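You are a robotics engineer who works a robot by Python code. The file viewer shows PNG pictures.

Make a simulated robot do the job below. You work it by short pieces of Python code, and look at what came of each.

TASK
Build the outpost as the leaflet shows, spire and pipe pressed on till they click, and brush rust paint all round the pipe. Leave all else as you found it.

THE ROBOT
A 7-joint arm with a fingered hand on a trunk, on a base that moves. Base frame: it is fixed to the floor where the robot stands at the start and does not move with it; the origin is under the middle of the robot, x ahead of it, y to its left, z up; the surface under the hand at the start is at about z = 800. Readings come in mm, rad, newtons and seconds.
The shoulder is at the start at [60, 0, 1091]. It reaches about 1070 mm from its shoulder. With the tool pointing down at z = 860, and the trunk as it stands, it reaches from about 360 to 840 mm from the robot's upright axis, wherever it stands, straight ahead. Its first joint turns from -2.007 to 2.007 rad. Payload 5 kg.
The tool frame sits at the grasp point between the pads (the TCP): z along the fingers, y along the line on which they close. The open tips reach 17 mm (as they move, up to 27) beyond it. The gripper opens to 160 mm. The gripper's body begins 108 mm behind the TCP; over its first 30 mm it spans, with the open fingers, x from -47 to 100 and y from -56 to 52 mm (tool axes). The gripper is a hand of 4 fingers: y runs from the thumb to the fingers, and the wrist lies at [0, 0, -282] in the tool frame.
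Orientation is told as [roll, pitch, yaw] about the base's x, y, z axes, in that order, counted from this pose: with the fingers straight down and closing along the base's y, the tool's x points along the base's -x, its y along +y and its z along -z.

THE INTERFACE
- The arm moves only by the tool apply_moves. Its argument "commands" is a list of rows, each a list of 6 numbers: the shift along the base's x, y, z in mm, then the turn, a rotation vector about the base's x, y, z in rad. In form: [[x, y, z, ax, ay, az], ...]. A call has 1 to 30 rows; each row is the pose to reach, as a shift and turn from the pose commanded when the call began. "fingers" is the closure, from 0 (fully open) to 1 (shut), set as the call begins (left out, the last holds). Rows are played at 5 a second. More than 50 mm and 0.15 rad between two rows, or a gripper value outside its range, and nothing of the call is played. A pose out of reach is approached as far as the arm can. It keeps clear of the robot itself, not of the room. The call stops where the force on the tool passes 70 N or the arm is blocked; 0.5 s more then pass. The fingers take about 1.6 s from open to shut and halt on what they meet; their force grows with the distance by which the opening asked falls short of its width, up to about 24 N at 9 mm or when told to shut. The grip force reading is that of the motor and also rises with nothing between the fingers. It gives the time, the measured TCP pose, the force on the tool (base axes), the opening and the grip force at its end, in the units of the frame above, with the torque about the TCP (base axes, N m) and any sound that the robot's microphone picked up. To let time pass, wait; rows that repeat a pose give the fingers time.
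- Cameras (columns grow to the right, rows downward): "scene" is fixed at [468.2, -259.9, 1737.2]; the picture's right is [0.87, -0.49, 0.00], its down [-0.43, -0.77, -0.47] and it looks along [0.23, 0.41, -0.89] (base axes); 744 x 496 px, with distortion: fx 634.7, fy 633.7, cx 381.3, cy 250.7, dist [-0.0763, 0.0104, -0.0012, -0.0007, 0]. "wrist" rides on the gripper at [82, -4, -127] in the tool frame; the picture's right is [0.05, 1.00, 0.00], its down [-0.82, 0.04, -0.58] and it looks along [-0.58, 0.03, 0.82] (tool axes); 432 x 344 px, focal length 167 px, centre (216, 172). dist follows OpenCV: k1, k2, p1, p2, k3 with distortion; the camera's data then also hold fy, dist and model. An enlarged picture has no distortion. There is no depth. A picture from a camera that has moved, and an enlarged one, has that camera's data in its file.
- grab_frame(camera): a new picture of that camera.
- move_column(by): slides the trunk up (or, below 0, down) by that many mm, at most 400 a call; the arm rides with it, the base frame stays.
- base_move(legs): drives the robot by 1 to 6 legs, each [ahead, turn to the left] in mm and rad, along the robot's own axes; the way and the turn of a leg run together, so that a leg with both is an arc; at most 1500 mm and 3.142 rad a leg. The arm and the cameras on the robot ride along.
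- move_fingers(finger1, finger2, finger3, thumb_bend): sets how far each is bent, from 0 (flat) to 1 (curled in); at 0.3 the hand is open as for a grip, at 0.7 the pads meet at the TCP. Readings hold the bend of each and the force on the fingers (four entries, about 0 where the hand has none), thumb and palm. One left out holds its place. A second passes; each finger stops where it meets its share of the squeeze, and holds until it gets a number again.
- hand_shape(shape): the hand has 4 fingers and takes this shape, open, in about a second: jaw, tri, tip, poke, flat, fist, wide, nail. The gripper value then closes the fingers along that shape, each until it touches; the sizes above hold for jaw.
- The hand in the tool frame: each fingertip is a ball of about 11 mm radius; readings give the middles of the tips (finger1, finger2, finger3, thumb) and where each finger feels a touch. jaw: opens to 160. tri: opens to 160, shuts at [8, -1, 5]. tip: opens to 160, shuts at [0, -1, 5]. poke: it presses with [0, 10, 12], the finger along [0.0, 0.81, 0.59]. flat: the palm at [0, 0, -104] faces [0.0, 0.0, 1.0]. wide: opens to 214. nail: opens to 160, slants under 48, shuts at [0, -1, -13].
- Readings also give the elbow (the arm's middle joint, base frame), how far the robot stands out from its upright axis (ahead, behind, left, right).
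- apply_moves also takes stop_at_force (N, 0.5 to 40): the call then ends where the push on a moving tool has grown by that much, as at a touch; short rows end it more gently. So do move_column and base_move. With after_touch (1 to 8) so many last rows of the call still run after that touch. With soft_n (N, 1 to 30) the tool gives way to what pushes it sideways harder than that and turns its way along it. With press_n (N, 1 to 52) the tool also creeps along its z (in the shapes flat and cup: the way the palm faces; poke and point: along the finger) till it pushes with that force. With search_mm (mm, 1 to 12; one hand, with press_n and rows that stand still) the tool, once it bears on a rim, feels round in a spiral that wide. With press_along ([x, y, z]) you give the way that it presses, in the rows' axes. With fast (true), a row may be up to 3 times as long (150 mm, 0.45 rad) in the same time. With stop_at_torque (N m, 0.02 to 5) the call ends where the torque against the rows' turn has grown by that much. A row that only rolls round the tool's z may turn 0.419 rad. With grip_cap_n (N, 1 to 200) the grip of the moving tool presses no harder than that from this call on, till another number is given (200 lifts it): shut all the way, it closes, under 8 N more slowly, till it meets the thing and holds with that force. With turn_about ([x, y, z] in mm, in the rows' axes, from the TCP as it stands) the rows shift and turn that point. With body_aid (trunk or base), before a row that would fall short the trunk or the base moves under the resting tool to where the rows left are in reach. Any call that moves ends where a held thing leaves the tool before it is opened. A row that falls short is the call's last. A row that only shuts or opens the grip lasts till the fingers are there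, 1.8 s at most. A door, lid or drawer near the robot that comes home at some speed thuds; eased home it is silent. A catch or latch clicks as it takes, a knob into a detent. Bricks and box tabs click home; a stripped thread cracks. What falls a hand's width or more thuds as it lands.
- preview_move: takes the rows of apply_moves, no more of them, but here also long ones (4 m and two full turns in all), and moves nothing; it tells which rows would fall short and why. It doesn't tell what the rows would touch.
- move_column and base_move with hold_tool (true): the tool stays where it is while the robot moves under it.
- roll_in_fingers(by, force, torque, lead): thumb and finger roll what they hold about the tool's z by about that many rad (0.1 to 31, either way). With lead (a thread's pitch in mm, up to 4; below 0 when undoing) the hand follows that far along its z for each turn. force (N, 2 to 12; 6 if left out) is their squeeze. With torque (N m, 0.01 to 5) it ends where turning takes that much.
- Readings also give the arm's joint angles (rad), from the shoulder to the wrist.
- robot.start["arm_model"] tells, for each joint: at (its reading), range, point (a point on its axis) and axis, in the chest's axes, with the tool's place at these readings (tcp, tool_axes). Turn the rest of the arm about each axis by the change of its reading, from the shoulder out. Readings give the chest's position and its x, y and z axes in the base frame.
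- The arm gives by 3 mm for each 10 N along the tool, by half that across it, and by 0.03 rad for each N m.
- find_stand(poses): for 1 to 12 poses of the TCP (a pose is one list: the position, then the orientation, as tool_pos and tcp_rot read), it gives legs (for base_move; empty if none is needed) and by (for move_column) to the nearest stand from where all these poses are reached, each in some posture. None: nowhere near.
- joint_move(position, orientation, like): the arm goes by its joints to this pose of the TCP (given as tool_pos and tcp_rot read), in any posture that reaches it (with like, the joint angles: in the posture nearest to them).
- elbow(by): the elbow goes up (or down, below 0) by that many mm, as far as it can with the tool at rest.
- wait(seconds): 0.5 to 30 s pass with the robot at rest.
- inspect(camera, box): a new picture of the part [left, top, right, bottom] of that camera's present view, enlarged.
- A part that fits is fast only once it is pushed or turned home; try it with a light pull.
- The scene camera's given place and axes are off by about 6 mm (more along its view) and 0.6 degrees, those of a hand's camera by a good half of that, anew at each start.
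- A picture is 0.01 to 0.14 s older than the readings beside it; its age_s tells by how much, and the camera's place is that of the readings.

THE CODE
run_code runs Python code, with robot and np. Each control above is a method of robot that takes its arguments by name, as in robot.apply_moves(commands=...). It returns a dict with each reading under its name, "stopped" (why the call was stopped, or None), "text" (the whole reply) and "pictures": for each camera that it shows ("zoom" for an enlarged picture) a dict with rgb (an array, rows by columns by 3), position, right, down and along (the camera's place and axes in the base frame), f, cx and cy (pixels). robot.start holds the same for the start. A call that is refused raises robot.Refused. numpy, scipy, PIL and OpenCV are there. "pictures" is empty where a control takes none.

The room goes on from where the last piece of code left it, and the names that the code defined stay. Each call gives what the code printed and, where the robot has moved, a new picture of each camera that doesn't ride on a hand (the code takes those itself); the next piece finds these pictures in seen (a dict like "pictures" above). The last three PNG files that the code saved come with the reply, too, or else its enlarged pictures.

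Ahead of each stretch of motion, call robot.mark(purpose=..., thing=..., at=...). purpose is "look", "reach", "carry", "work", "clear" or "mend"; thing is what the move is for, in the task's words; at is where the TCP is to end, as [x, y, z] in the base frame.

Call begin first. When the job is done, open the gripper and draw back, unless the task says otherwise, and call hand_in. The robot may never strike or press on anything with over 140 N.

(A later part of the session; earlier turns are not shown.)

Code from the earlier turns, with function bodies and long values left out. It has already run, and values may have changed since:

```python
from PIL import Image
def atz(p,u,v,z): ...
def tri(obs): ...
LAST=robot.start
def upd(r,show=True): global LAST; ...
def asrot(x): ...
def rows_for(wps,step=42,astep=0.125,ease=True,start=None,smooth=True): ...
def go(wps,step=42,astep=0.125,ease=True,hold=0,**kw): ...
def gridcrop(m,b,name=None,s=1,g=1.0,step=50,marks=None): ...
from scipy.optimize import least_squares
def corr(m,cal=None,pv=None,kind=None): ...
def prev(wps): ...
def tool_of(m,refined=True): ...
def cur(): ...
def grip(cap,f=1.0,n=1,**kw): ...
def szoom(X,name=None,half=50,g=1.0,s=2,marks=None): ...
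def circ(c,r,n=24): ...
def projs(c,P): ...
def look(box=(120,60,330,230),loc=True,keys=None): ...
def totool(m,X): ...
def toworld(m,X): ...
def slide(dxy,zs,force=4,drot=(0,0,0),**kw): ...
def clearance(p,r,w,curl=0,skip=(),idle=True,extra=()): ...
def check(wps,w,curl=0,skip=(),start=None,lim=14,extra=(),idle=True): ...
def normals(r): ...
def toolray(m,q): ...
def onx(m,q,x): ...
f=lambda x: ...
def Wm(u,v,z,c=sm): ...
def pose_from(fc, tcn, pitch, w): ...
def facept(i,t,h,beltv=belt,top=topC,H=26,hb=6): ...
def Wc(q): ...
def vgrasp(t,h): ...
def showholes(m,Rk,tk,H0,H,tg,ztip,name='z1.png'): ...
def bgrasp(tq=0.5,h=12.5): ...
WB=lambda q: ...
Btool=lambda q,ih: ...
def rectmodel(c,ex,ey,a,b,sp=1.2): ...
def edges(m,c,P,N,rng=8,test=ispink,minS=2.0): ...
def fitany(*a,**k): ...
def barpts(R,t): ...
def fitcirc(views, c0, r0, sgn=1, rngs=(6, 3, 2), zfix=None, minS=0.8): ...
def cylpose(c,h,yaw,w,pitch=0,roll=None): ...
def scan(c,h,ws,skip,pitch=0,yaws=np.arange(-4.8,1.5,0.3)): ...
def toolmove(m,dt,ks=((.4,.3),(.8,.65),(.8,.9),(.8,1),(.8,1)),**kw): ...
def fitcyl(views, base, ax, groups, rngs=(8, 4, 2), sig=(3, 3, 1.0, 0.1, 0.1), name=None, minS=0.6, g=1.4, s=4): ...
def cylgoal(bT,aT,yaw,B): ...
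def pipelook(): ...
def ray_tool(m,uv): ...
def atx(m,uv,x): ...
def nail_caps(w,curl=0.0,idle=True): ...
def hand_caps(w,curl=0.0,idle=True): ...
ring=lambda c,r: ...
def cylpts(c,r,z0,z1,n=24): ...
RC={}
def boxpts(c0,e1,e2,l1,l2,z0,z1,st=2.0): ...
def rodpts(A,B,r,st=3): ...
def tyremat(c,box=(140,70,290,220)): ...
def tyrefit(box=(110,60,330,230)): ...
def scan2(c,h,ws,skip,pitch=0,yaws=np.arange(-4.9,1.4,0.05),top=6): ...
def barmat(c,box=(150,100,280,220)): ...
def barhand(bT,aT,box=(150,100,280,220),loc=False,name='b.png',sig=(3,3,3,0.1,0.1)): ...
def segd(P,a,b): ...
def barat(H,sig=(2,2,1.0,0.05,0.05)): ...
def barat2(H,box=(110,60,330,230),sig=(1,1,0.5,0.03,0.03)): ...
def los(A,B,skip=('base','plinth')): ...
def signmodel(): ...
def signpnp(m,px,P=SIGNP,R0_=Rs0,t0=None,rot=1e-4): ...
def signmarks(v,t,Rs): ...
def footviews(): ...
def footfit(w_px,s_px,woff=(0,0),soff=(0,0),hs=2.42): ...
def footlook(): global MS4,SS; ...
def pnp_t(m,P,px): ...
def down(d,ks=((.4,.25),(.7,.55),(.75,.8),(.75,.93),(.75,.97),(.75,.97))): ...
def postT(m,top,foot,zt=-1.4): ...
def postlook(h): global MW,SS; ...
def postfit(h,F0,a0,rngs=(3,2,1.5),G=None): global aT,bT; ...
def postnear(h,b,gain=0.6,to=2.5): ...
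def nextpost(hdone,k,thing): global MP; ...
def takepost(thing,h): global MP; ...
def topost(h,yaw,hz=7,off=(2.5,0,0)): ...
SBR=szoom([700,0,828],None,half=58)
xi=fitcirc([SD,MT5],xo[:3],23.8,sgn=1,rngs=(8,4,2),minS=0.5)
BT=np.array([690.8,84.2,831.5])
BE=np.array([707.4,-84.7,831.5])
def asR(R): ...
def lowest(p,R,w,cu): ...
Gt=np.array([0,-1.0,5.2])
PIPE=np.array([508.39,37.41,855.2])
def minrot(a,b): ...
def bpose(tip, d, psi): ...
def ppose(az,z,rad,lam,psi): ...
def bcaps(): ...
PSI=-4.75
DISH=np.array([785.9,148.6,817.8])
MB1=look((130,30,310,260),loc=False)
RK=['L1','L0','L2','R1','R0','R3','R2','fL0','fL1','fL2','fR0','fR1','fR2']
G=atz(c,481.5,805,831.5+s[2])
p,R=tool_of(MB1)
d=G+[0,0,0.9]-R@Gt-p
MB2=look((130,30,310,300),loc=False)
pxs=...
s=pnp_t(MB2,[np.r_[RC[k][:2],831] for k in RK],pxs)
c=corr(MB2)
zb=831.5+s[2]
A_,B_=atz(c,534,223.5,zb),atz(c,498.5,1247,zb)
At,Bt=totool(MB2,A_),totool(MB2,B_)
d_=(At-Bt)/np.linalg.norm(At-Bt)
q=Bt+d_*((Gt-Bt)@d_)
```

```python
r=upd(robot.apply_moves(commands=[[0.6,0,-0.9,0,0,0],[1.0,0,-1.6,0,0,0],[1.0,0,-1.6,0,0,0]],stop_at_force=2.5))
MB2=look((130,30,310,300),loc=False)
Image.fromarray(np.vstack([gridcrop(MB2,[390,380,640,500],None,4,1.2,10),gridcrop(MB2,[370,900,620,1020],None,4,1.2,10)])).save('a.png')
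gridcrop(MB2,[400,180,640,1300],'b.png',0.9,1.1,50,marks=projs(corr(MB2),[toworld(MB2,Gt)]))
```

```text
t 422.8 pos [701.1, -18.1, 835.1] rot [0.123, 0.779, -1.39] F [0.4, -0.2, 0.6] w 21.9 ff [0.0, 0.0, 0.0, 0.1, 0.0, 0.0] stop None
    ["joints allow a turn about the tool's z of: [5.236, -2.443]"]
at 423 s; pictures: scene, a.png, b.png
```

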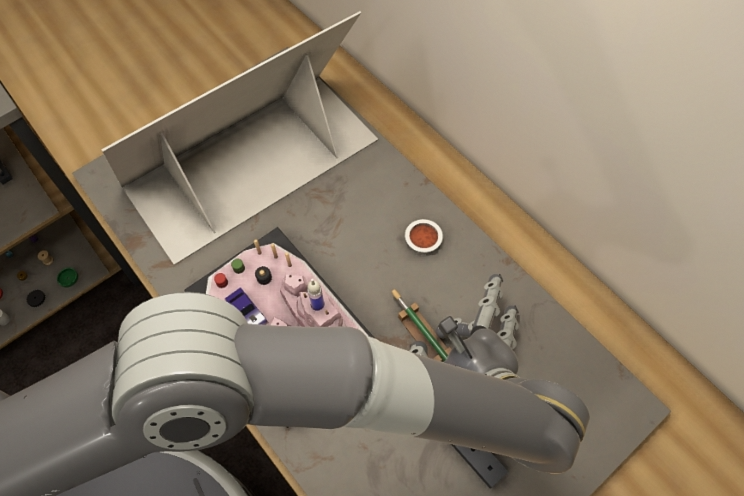

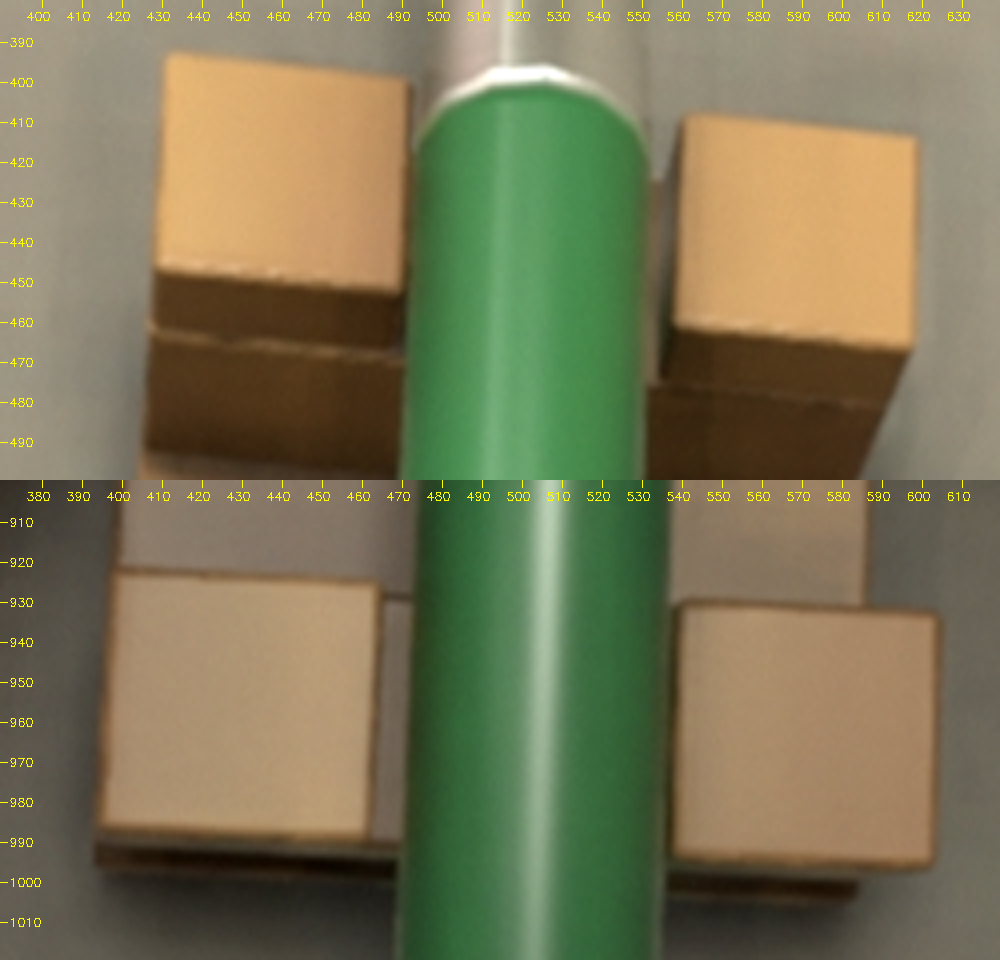

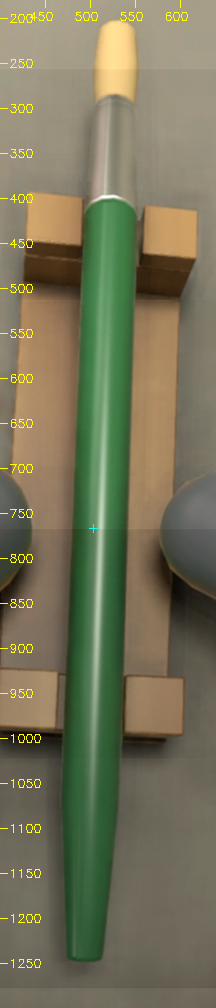

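```python
pxs=[(431,392.5),(491.7,398.7),(428,446.7),(560.5,407.3),(619.5,413.7),(617.5,466.8),(557.7,460.8),(397.7,922),(464.7,925.3),(393.8,987.5),(539,929.5),(604.5,932.7),(602.5,997)]
s=pnp_t(MB2,[np.r_[RC[k][:2],831] for k in RK],pxs)
p,R=tool_of(MB2); At,Bt=totool(MB2,BT+s+[0,0,0.6]),totool(MB2,BE+s+[0,0,0.6]); d_=(At-Bt)/np.linalg.norm(At-Bt); q=Bt+d_*((Gt-Bt)@d_)
off=R@(q-Gt); print('axis near pads',np.round(q,2),'off',np.round(off,2),'s',np.linalg.norm(At-q))
PICK=(np.array(LAST['tool_pos']),np.array(LAST['tcp_rot']))
if abs(off[2])<1.2:
    r=grip(12); normals(r)
    MB3=look((130,30,310,300),loc=False); gridcrop(MB3,[380,180,660,1300],'b.png',0.9,1.1,50)
```

```text
shift [-1.44, -1.06, -0.06] rms 0.83
axis near pads [-0.5  0.3  5.7] off [ 1.3  0.1 -0.6] s 98.95163393067737
t 424.3 pos [701.1, -18.0, 835.0] rot [0.123, 0.779, -1.39] F [0.0, -0.2, -0.9] w 6.5 ff [0.0, 10.9, 0.0, 0.0, 10.9, 0.0] stop None
    ['mean force: [0.08, -0.07, 0.13]', 'touch: [-, [0.1, 4.3, 4.7], -, [-0.7, -5.4, 3.5]]', "joints allow a turn about the tool's z of: [5.236, -2.443]"]
   grip 12.4 [[30.3, 112.8, -6.3], [-0.5, 13.3, 5.7], [-29.7, 113.0, -6.1], [-0.8, -15.0, 4.5]] [0.12, 0.69, 0.12, 0.68]
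  tip 1 len 9.1 side 4 down -6
  tip 3 len 9.7 side 1 down -6
at 424 s; pictures: scene, b.png
```

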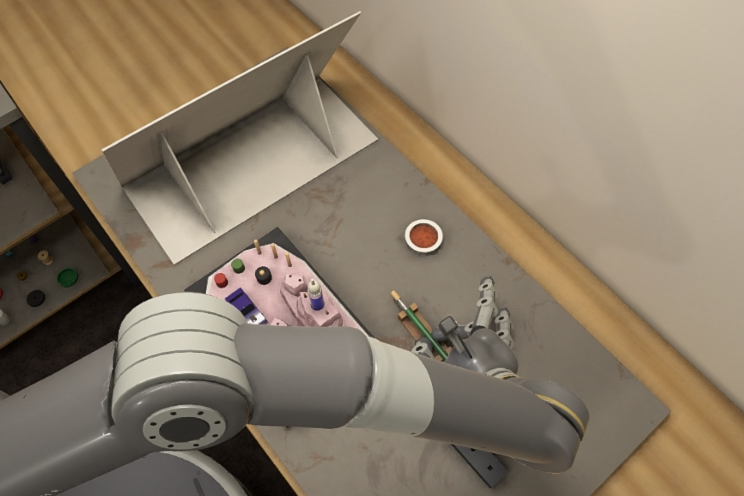

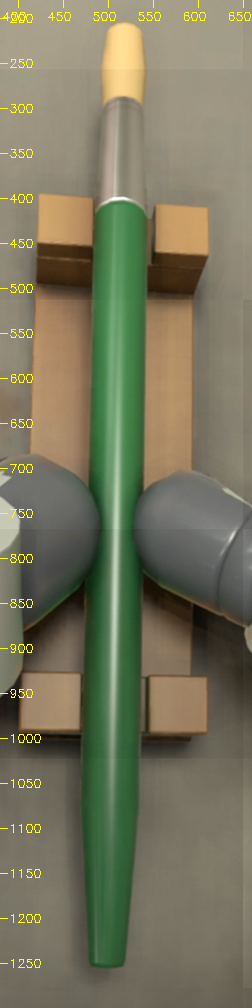

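```python
robot.mark(purpose='carry',thing='brush',at=[786,115,910])
r=upd(robot.apply_moves(commands=[[0,0,z,0,0,0] for z in(3,8,15,24)],stop_at_force=5)); normals(r); print(r['fingertips'])
BOXB=(180,55,250,250)
def bshot(name='a.png'):
    m=look(BOXB,loc=False)
    ims=[gridcrop(m,b,None,4,1.2,10) for b in([150,30,290,290],[140,900,280,1160])]
    H=max(i.shape[0] for i in ims); Image.fromarray(np.hstack([np.pad(i,((0,H-i.shape[0]),(0,0),(0,0))) for i in ims])).save(name); return m
MB4=bshot()
SB4=szoom([695,60,856],None,half=40); gridcrop(SB4,[0,0,9999,9999],'b.png',1.6,1.2,20)
```

```text
t 425.7 pos [701.2, -16.3, 858.9] rot [0.126, 0.776, -1.387] F [-0.8, 0.0, -0.8] w 6.3 ff [0.0, 10.7, 0.0, 0.0, 10.6, 0.0] stop None
    ['touch: [-, [0.2, 4.8, 5.2], -, [0.0, -4.9, 3.8]]', "joints allow a turn about the tool's z of: [5.236, -2.443]"]
  tip 1 len 8.5 side 5 down -3
  tip 3 len 10.2 side 5 down -4
[[29.2, 96.6, 4.0], [-0.5, 13.3, 5.7], [-30.8, 97.2, 4.2], [-0.8, -15.0, 4.5]]
at 426 s; pictures: scene, a.png, b.png
```

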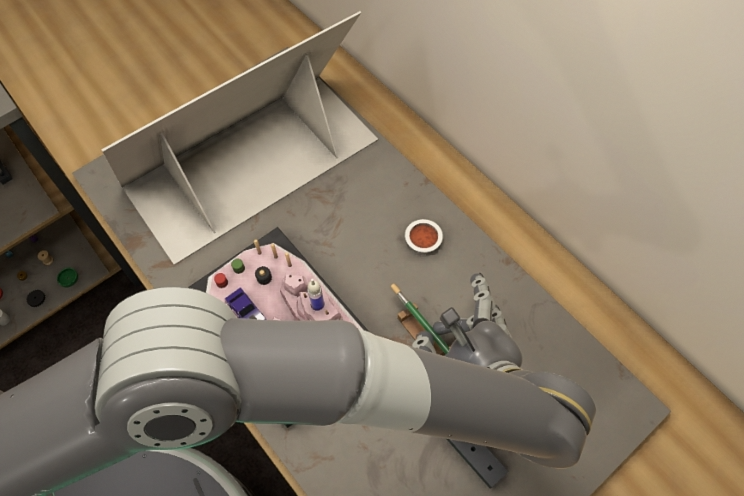

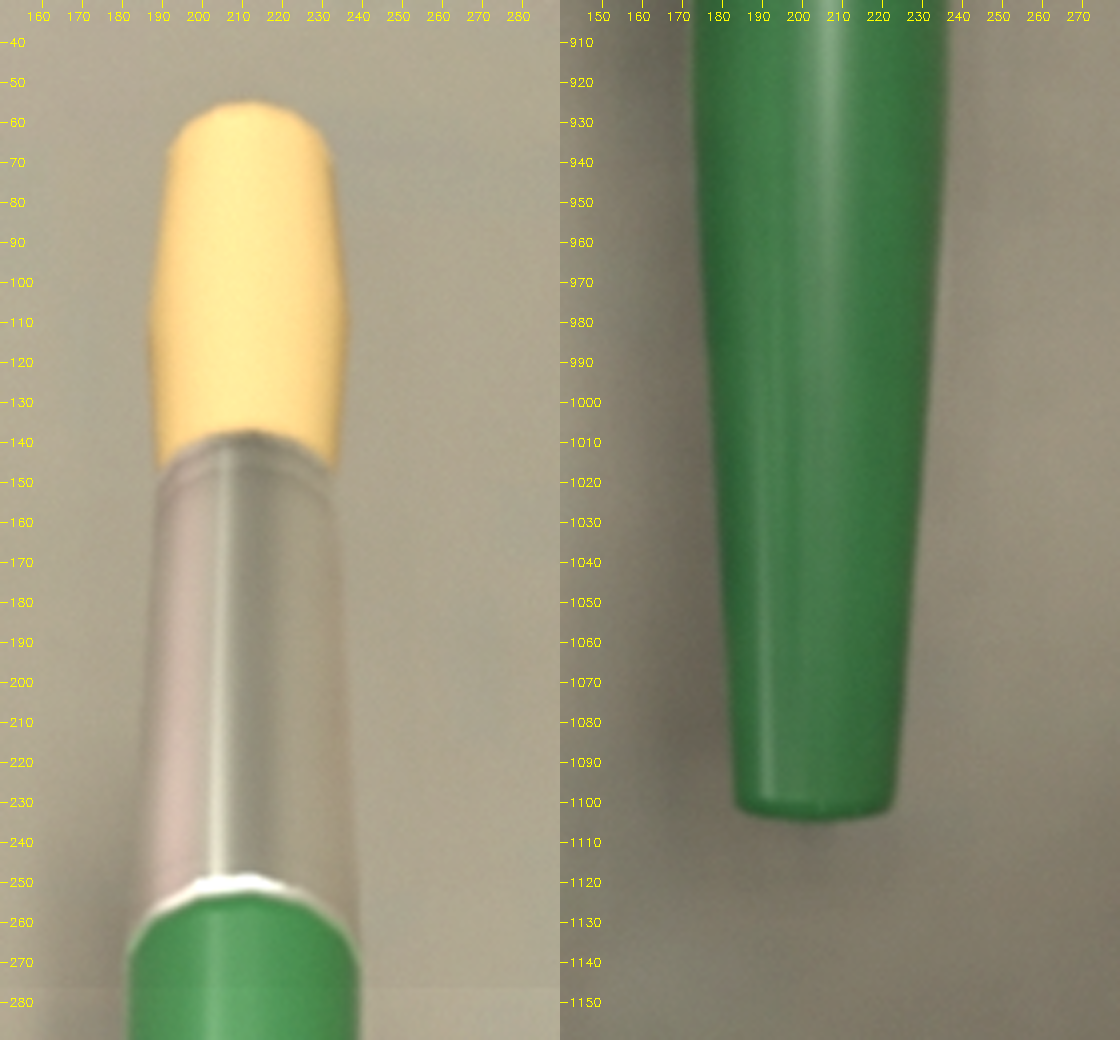

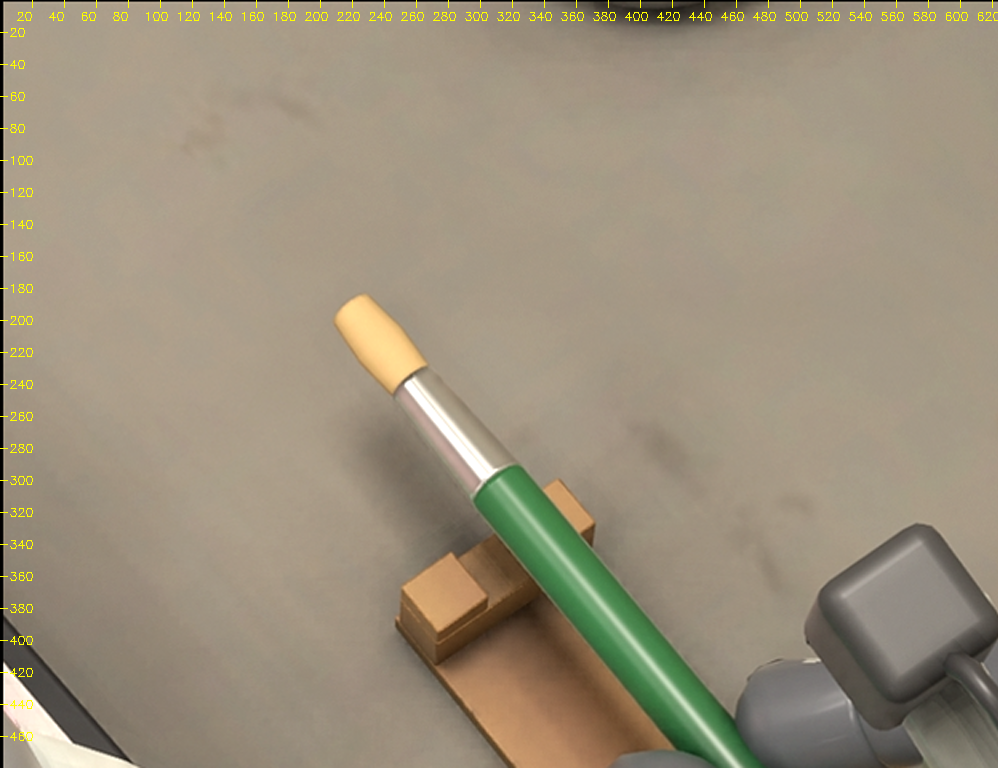

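```python
LBR=170.1; GP0=np.array([-0.3,-0.6,5.0])
def brushT(m,tip,end,s0=99,ws=0.7):
    o,d1=ray_tool(m,tip); _,d2=ray_tool(m,end); d1/=np.linalg.norm(d1); d2/=np.linalg.norm(d2)
    def f(x):
        A,B=o+d1*x[0],o+d2*x[1]; L=np.linalg.norm(A-B); u=(A-B)/L; n=np.cross(u,[0,1,0]); n/=np.linalg.norm(n)
        return [(L-LBR)/0.2,((A-GP0)@n)/0.6,((A-GP0)@u-s0)/ws]
    s=least_squares(f,[200,160]); A,B=o+d1*s.x[0],o+d2*s.x[1]; u=(A-B)/np.linalg.norm(A-B)
    print('tip',np.round(A,2).tolist(),'dir',np.round(u,4).tolist(),'res',np.round(s.fun,2).tolist(),'s %.1f'%((A-GP0)@u)); return A,u
tipT,dT=brushT(MB4,(211.7,68),(203,1101))
X,e=tri([(corr(MB4),211.7,68),(corr(SB4),219.5,191.5)]); print(totool(MB4,X),e)
p,r_=cur()
pd,Rd=bpose(DISH+[0,0,22],[0,0.3,-1],PSI); print(pd,asR(Rd).as_euler('xyz'))
wps=[((706,-8,905),(0.1,0.62,-1.6)),((728,10,950),(0.07,0.25,-2.3)),((745,30,965),(0.06,0,-3.2)),((765,65,965),(0.06,-0.2,-4.1)),(pd+[0,-3,12],asR(Rd)),(pd,asR(Rd))]
check(wps,6,1.65,skip=('brush',),lim=45,extra=bcaps()); print(prev(wps)); print(len(rows_for(wps,40,0.14)))
```

```text
tip [68.63, -3.28, 76.46] dir [0.6946, -0.0291, 0.7188] res [-0.15, 0.15, 0.46] s 99.3
[68.8 -2.8 77.2] [np.float64(0.4828761890757694), np.float64(0.4828761890756232)]
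[785.5 115.5 937.1] [ 0.1 -1.1  1.5]
clear: {'dish': (19.2, 'bristle', [785, 115, 937]), 'rest': (23.4, 'handle', [702, -16, 866])}
would fall short: row 5, 6 (row 5: joint 7 at its end (1 is at the shoulder); short by 3.0 mm and 0.262 rad; another posture of the arm reaches the last pose; with body_aid the robot looks for a place from which the rows are in reach)
30
at 426 s; pictures: scene
```

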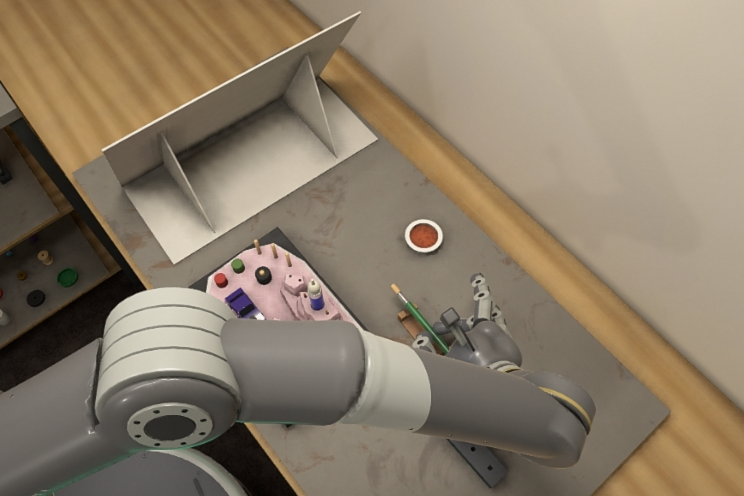

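```python
def pv(W):
    p0,r0=cur(); rows=[[float(x) for x in np.r_[np.array(a)-p0,(asrot(b)*r0.inv()).as_rotvec()]] for a,b in W]
    return robot.preview_move(commands=rows)['text'].split('\n')[0][:230]
def chain(psi,psid):
    pd,Rd=bpose(DISH+[0,0,22],[0,-0.25,-1],psid)
    W=[((706,-8,905),(0.1,0.62,-1.6)),((728,10,950),(0.07,0.25,-2.3)),((745,50,965),(0.06,0,-3.2)),((770,120,965),(0.06,-0.25,-4.0)),(pd,asR(Rd)),(pd-[0,0,23],asR(Rd)),(pd+[0,0,20],asR(Rd))]
    pq,Rq=ppose(-np.pi/2,905,25,0.15,psi); W+=[((700,-30,1000),asR(Rq)),(pq,asR(Rq))]
    for az in np.radians(np.arange(-90,271,20)):
        a,b=ppose(az,860,12,0.17,psi); W.append((a,asR(b)))
    return W
for psi,psid in((-4.6,-4.5),(-4.7,-4.5),(-4.8,-4.6),(-4.95,-4.7),(-5.1,-4.8)): print(psi,psid,pv(chain(psi,psid)))
for psi in(-4.5,-4.6,-4.7):
    worst={}
    for az in np.radians(np.arange(0,360,15)):
        for z in(859,875,888):
            p,R=ppose(az,z,12,0.16,psi)
            for n,v in clearance(p,asR(R),6,1.65,skip=('pipe','base','brush'),extra=bcaps()).items():
                if n not in worst or v[0]<worst[n][0]: worst[n]=(round(float(v[0]),1),v[1],round(np.degrees(az)),z)
    print(psi,sorted(worst.items(),key=lambda kv:kv[1][0])[:4])
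```

```text
-4.6 -4.5 would fall short: row 5, 6, 7, 8, 9, 10, 11, 12, 13, 14, 15, 16, 27, 28 (row 5: joint 7 at its end (1 is at the shoulder); short by 8.0 mm and 0.75 rad; another posture of the arm reaches the last pose; with body_aid the robot loo
-4.7 -4.5 would fall short: row 5, 6, 7, 8, 9, 10, 11, 12, 26, 27, 28 (row 5: joint 7 at its end (1 is at the shoulder); short by 8.0 mm and 0.75 rad; another posture of the arm reaches the last pose; with body_aid the robot looks for a pla
-4.8 -4.6 would fall short: row 5, 6, 7, 8, 9 (row 5: joint 7 at its end (1 is at the shoulder); short by 4.0 mm and 0.454 rad; another posture of the arm reaches the last pose; with body_aid the robot looks for a place from which the rows 
-4.95 -4.7 would fall short: row 5, 6, 7, 8 (row 5: joint 7 at its end (1 is at the shoulder); short by 4.0 mm and 0.192 rad; another posture of the arm reaches the last pose; with body_aid the robot looks for a place from which the rows are
-5.1 -4.8 every row is in reach
-4.5 [('sign', (7.2, 'handle', 0, 859)), ('rockC', (13.3, 'bristle', 90, 859)), ('tower', (13.6, 'thmid', 60, 859)), ('barrier', (14.5, 'ferrule', 165, 859))]
-4.6 [('sign', (7.2, 'handle', 0, 859)), ('rockC', (13.3, 'bristle', 90, 859)), ('barrier', (14.5, 'ferrule', 165, 859)), ('tower', (16.5, 'thtip', 60, 859))]
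-4.7 [('sign', (7.2, 'handle', 0, 859)), ('rockC', (13.3, 'bristle', 90, 859)), ('barrier', (14.5, 'ferrule', 165, 859)), ('tower', (18.4, 'thtip', 45, 859))]
at 426 s; pictures: scene
```

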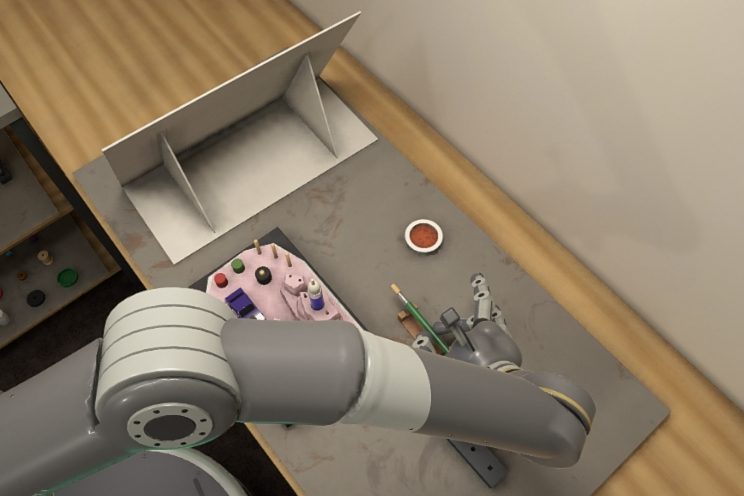

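```python
def unwrap(rows):
    out=[]; pr=np.zeros(3)
    for w in rows:
        v=np.array(w[3:],float); n=np.linalg.norm(v)
        if n>1e-9: v=min([v*(1+2*np.pi*k/n) for k in(-1,0,1)],key=lambda u:np.linalg.norm(u-pr))
        out.append([float(x) for x in np.r_[w[:3],v]]); pr=v
    return out
def pv(W):
    p0,r0=cur(); rows=unwrap([np.r_[np.array(a)-p0,(asrot(b)*r0.inv()).as_rotvec()] for a,b in W])
    return robot.preview_move(commands=rows)['text'].split('\n')[0][:200]
for psi,psid in((-4.6,-4.5),(-4.7,-4.5),(-4.8,-4.6),(-4.95,-4.7),(-5.1,-4.8)): print(psi,psid,pv(chain(psi,psid)))
```

```text
-4.6 -4.5 every row is in reach
-4.7 -4.5 every row is in reach
-4.8 -4.6 every row is in reach
-4.95 -4.7 every row is in reach
-5.1 -4.8 every row is in reach
at 426 s; pictures: scene
```

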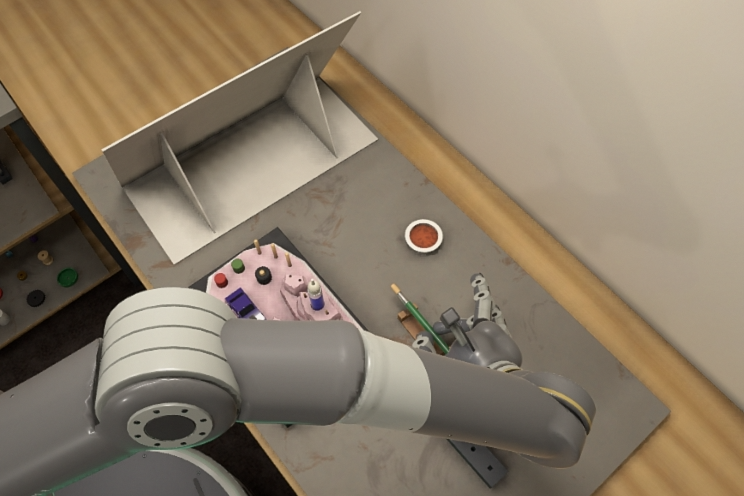

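```python
PSI=-4.65; PSID=-4.3
pd,Rd=bpose(DISH+[0,0,22],[0.05,-0.25,-1],PSID); print(pd,asR(Rd).as_euler('xyz'))
wps=[((706,-8,905),(0.1,0.62,-1.55)),((728,15,950),(0.07,0.25,-2.2)),((748,70,962),(0.06,-0.05,-3.05)),((770,140,955),(0.06,-0.35,-3.85)),(pd,asR(Rd))]
check(wps,6,1.65,skip=('brush',),lim=45,extra=bcaps()); print(pv(wps))
rows=rows_for(wps,40,0.135); print(len(rows),max(np.linalg.norm(w[3:]) for w in rows),max(np.linalg.norm(np.subtract(a[3:],b[3:])) for a,b in zip(rows[1:],rows[:-1])))
```

```text
[782.2 170.  940.3] [ 0.1 -0.5  1.9]
clear: {'dish': (18.2, 'bristle', [782, 170, 940]), 'rest': (23.5, 'handle', [702, -16, 866])}
would fall short: row 4, 5 (row 4: the arm is stretched; short by 24.0 mm and 0.262 rad; no clear posture reaches the last pose from here; it does with the base 100.0 mm ahead and 0.0 to the left; it 
25 3.003924643672248 0.15367026633315353
at 426 s; pictures: scene
```

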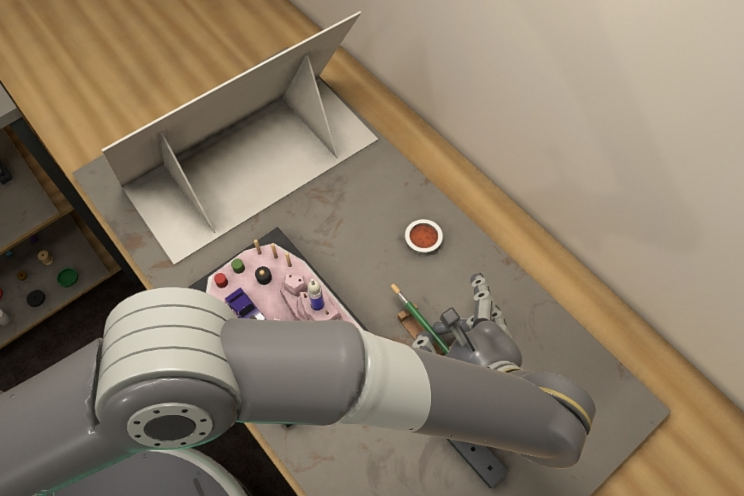

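```python
PSID=-4.4; DD=[0.25,-0.25,-1]
pd,Rd=bpose(DISH+[0,0,22],DD,PSID); print(pd,asR(Rd).as_euler('xyz'),pd+Rd@[0,0,-282])
wps=[((706,-8,905),(0.1,0.62,-1.55)),((725,15,950),(0.07,0.25,-2.2)),((738,70,962),(0.03,0.03,-3.05)),((752,135,955),(-0.05,-0.2,-3.85)),(pd,asR(Rd))]
check(wps,6,1.65,skip=('brush',),lim=45,extra=bcaps()); print(pv(wps+[(pd-[0,0,24],asR(Rd)),(pd+[15,0,0],asR(Rd))]))
rows=unwrap(rows_for(wps,40,0.125)); print(len(rows),max(np.linalg.norm(w[3:]) for w in rows),max(np.linalg.norm(np.subtract(a[3:],b[3:])) for a,b in zip(rows[1:],rows[:-1])))
```

```text
[762.4 169.3 937.7] [-0.1 -0.5  2. ] [ 773.3   39.5 1187.9]
clear: {'dish': (18.1, 'bristle', [762, 169, 938]), 'rest': (23.5, 'handle', [702, -16, 866])}
every row is in reach
27 2.934627891597677 0.14875015658518287
at 426 s; pictures: scene
```

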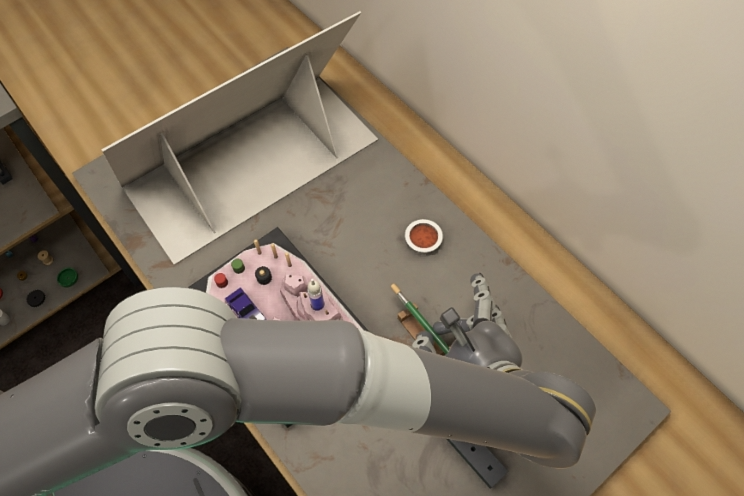

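```python
r=upd(robot.apply_moves(commands=rows+[rows[-1]])); normals(r); print(r['joint angles'],r['elbow'])
assert r['stopped'] is None
MB5=bshot()
MD=look((160,20,280,130),loc=False); gridcrop(MD,[0,0,9999,9999],'b.png',1.3,1.0,50,marks=projs(corr(MD),np.vstack([[DISH,toworld(MD,tipT)],circ(xi[:3],xi[3],12)[0]])))
```

```text
t 431.6 pos [760.6, 171.0, 940.0] rot [-0.141, -0.456, 1.963] F [-0.5, 0.0, 0.3] w 6.3 ff [0.0, 10.4, 0.0, 0.0, 10.4, 0.1] stop None
    ['touch: [-, [0.4, 4.8, 5.0], -, [0.1, -5.9, 3.2]]', "joints allow a turn about the tool's z of: [1.745, -5.585]"]
  tip 1 len 8.6 side 6 down -5
  tip 3 len 9.2 side 6 down -8
[-0.536, 1.197, -1.171, 1.028, 0.78, 2.049, 1.707] [394.7, 156.3, 1217.6]
at 432 s; pictures: scene, a.png, b.png
```

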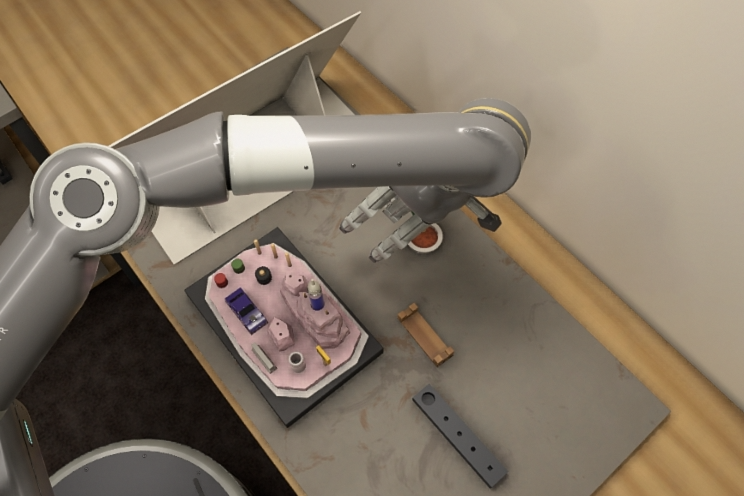

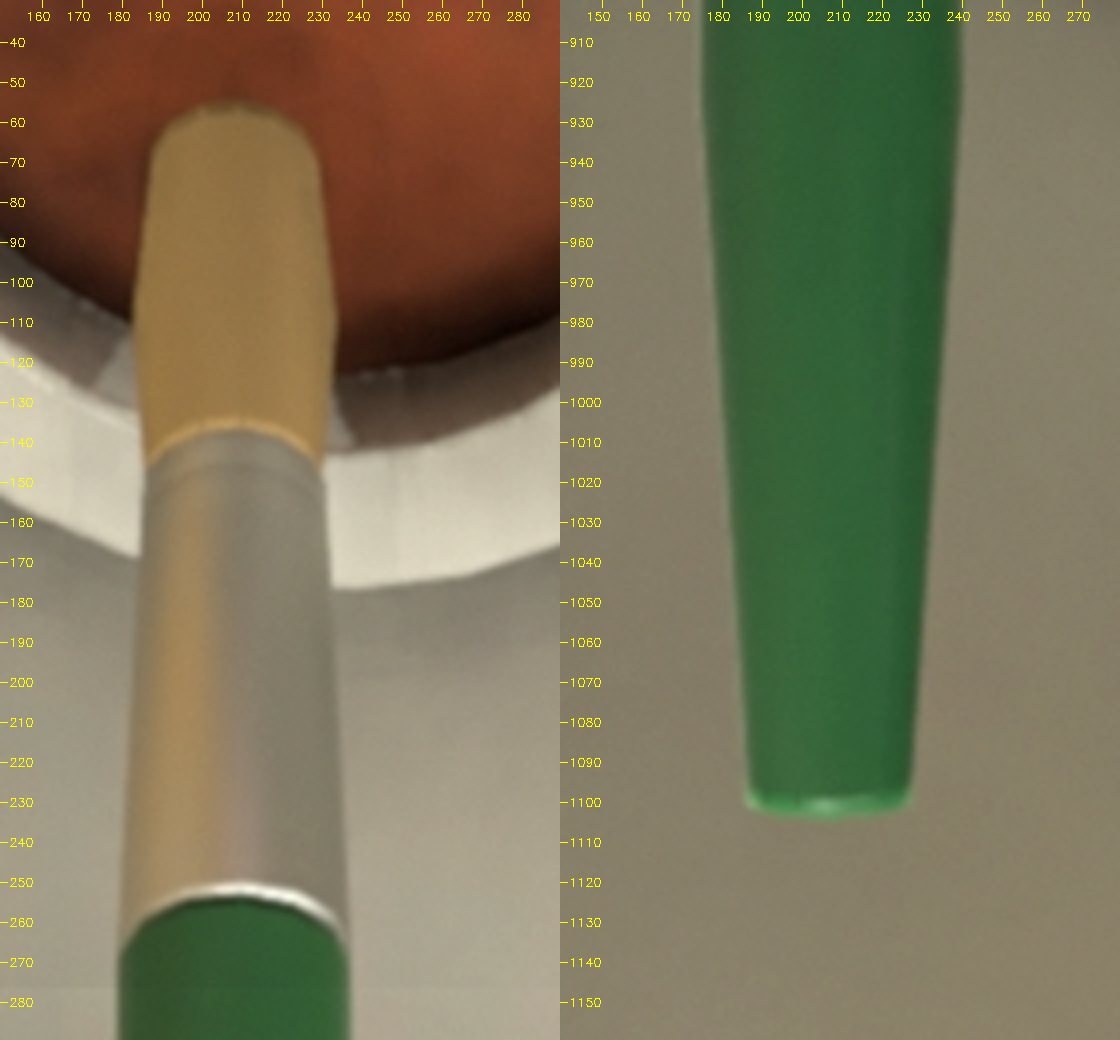

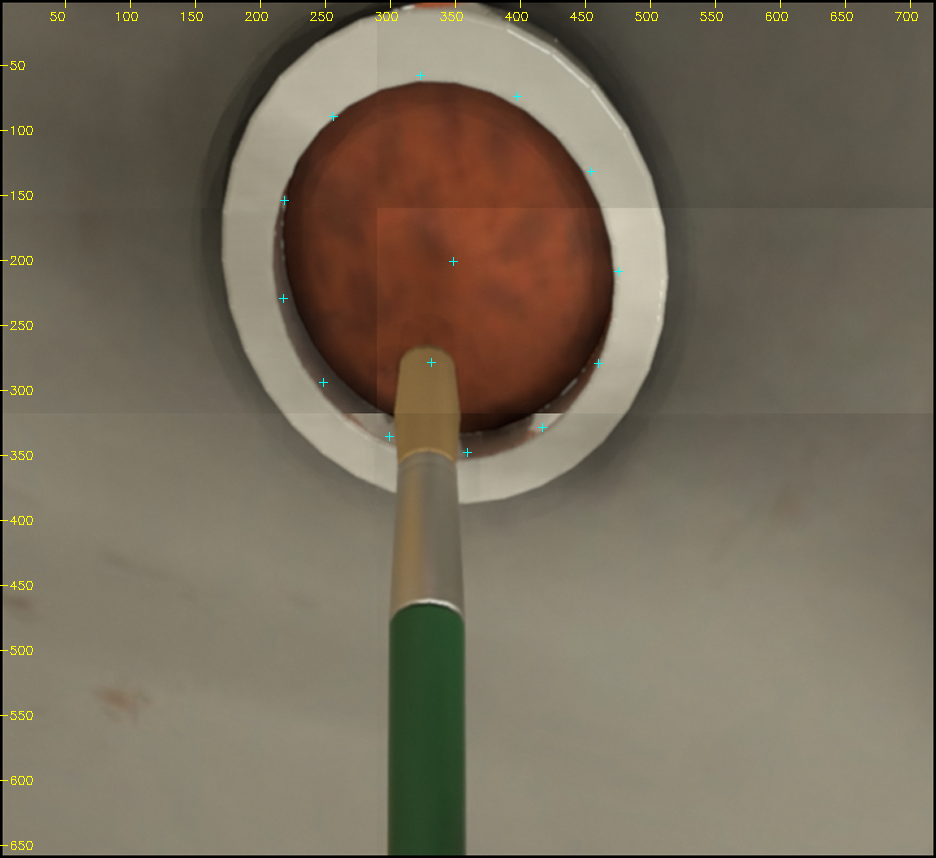

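```python
tipT,dT=brushT(MB5,(208,68.3),(206.7,1100))
xx=fitcirc([MD],xi[:3],xi[3],sgn=1,rngs=(10,5,2),zfix=824.5,minS=0.5); print(toworld(MD,tipT))
robot.mark(purpose='work',thing='rust paint',at=[761,171,915])
r=slide((0,0),[5,10,15,19,22,24,25.5],force=2)
MD=look((160,20,280,130),loc=False); gridcrop(MD,[0,0,9999,9999],'b.png',1.3,1.2,50); print(toworld(MD,tipT))
```

```text
tip [68.54, -3.92, 76.71] dir [0.693, -0.0359, 0.7201] res [-0.22, 0.21, 0.65] s 99.5
circle [786.18, 149.56, 824.5, 24.12] n [47] med 0.04
[785.7 149.2 842.4]
t 433.2 pos [760.6, 170.6, 919.7] rot [-0.141, -0.456, 1.965] F [-0.2, 0.1, 1.6] w 6.3 ff [0.0, 10.6, 0.0, 0.0, 10.7, 0.0] stop stopped in row 6: the force on the tool changed by as much as was asked; the commanded pose now lies on the row's line, as far along as the tool got
    ['touch: [-, [-0.1, 4.6, 3.8], -, [0.5, -4.7, 2.8]]', "joints allow a turn about the tool's z of: [1.745, -5.585]", "stopped in row 6: the force on the tool changed by as much as was asked; the commanded pose now lies on the row's line, as far along as the tool got"]
[784.5 149.  822.1]
at 433 s; pictures: scene, b.png
```

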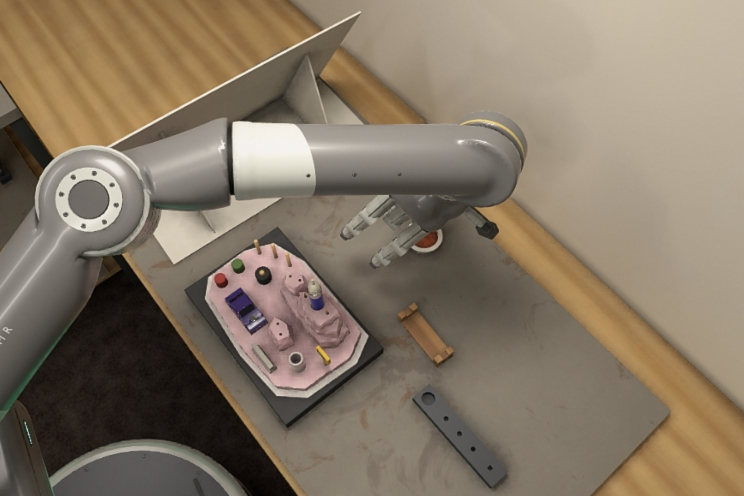

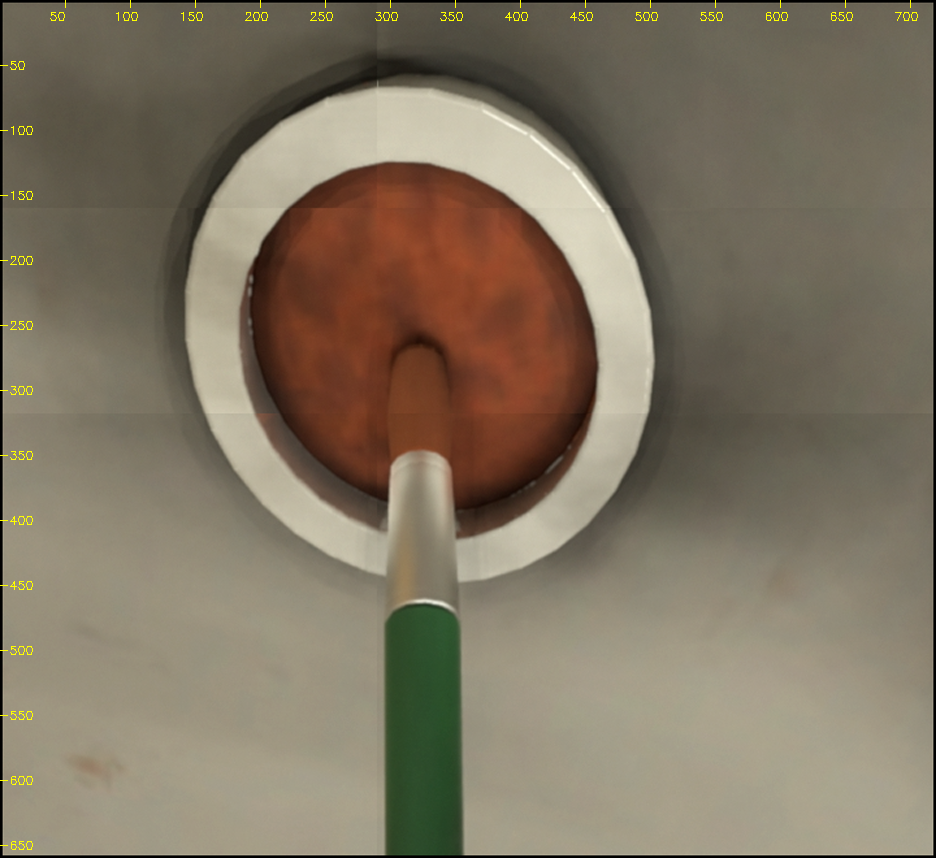

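```python
p,r_=cur()
def B_(tip,d,psi): a,b=bpose(tip,d,psi); return (a,asR(b))
def P_(az,z,rad,lam=0.15): a,b=ppose(np.radians(az),z,rad,lam,PSI); return (a,asR(b))
wps=[(p+[0,0,30],r_),B_((775,70,875),[0.15,-0.15,-1],-4.5),B_((715,-25,885),[0.05,0,-1],-4.6),B_((590,-45,892),[0,0.1,-1],PSI),B_((518,-20,890),[0,0.15,-1],PSI),P_(-90,880,22)]
check(wps,6,1.65,skip=('brush',),lim=40,extra=bcaps()); print(pv(wps))
robot.mark(purpose='carry',thing='brush',at=[float(x) for x in wps[-1][0]])
r=go(wps,step=34,hold=1); normals(r); print(r['joint angles'],r['elbow'])
MB5=bshot()
MQ=look((110,10,330,150)); tp=toworld(MQ,tipT); print(tp,tp-PIPE)
gridcrop(MQ,[0,0,9999,9999],'b.png',1.0,1.1,50,marks=projs(corr(MQ),np.vstack([[tp],circ(PIPE,10,12)[0],circ(PIPE+[0,0,33.8],10,12)[0]])))
```

```text
clear: {'pipe': (8.3, 'bristle', [508, -4, 981]), 'dish': (10.8, 'bristle', [760, 170, 928]), 'base': (24.5, 'bristle', [508, -4, 981]), 'sign': (28.4, 'bristle', [512, -18, 985])}
every row is in reach
t 437.0 pos [508.7, -3.0, 980.9] rot [0.046, -0.917, 1.6] F [-0.4, 0.2, 0.3] w 6.2 ff [0.1, 10.4, 0.0, 0.1, 10.4, 0.0] stop None
    ['touch: [-, [0.5, 5.4, 5.0], -, [0.0, -5.0, 4.2]]', "joints allow a turn about the tool's z of: [2.443, -6.109]"]
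  tip 1 len 8.0 side 7 down -5
  tip 3 len 10.0 side 5 down -2
[-0.29, 0.735, -0.963, 1.888, 0.316, 2.238, 1.169] [336.2, 47.4, 1365.2]
locate n 77 med 0.3 pv [1.  0.  0.3] [ 1.4 -0.4  5.1]
[509.5  15.7 880.9] [  1.1 -21.7  25.7]
at 437 s; pictures: scene, a.png, b.png
```

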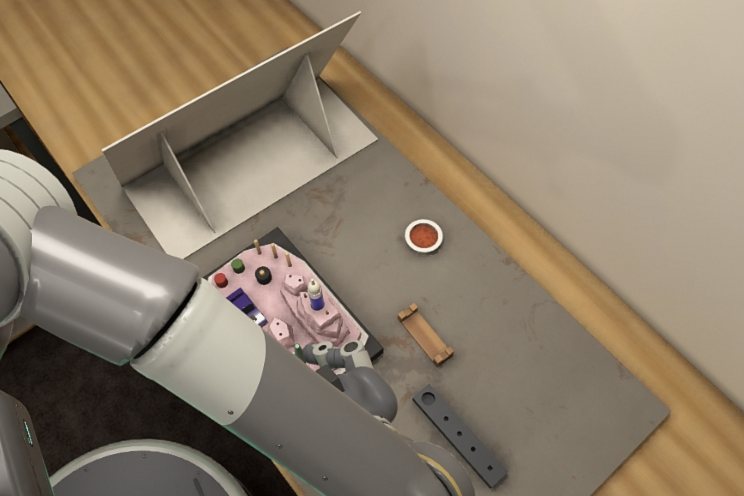

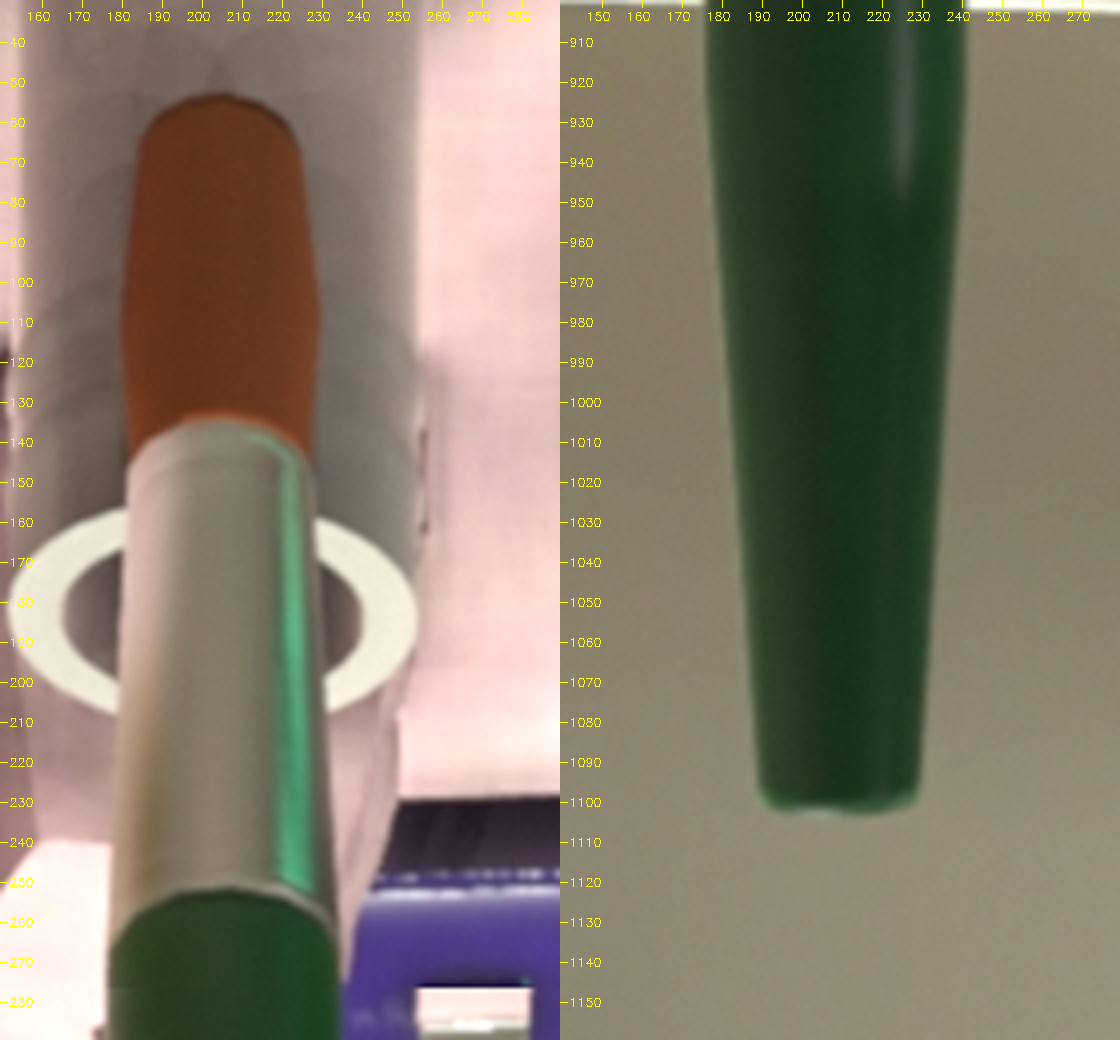

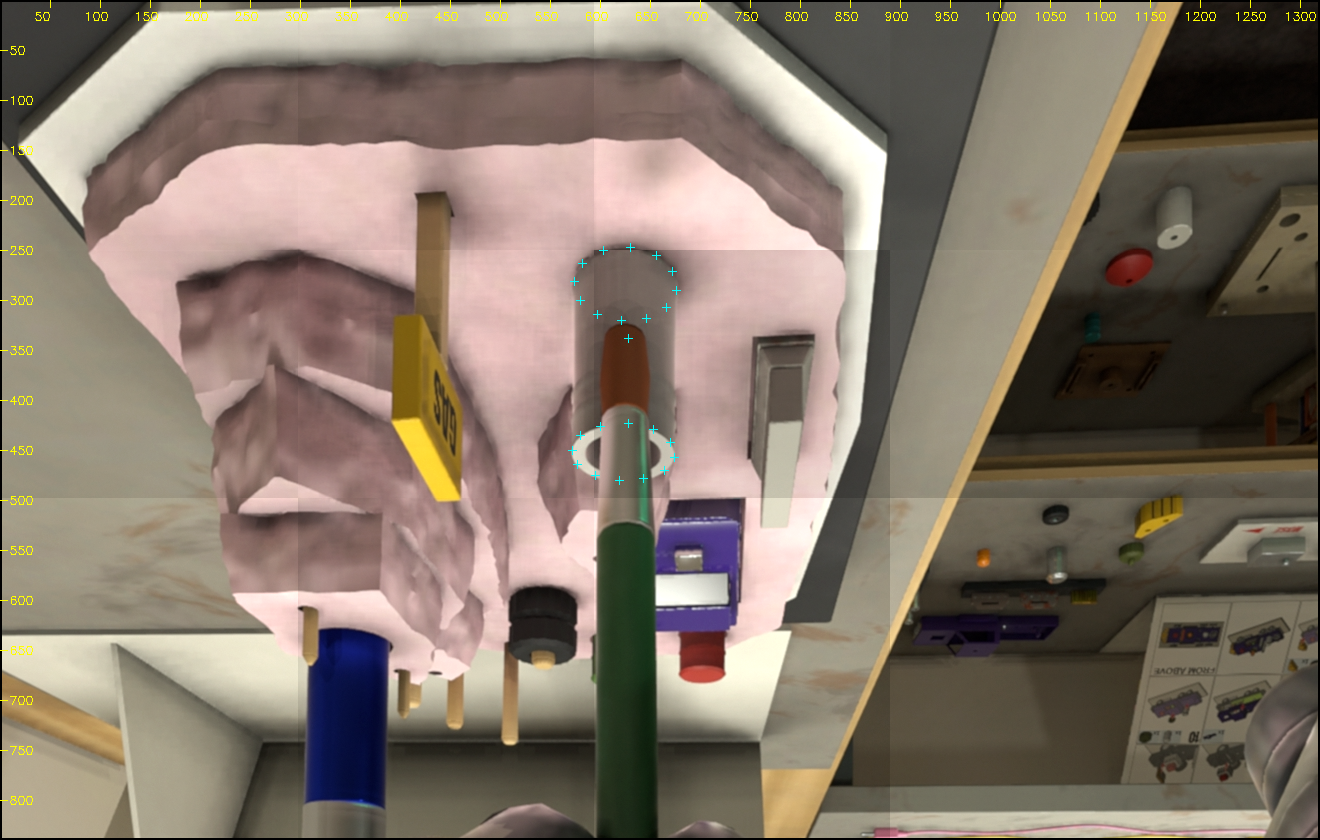

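```python
import inspect as _i
print(cur())
```

```text
(array([509.4,  -3.4, 981.6]), Rotation.from_matrix(array([[-0. , -1. ,  0.1],
                            [ 0.6, -0.1, -0.8],
                            [ 0.8,  0. ,  0.6]])))
at 437 s; pictures: none, as the robot has not moved
```

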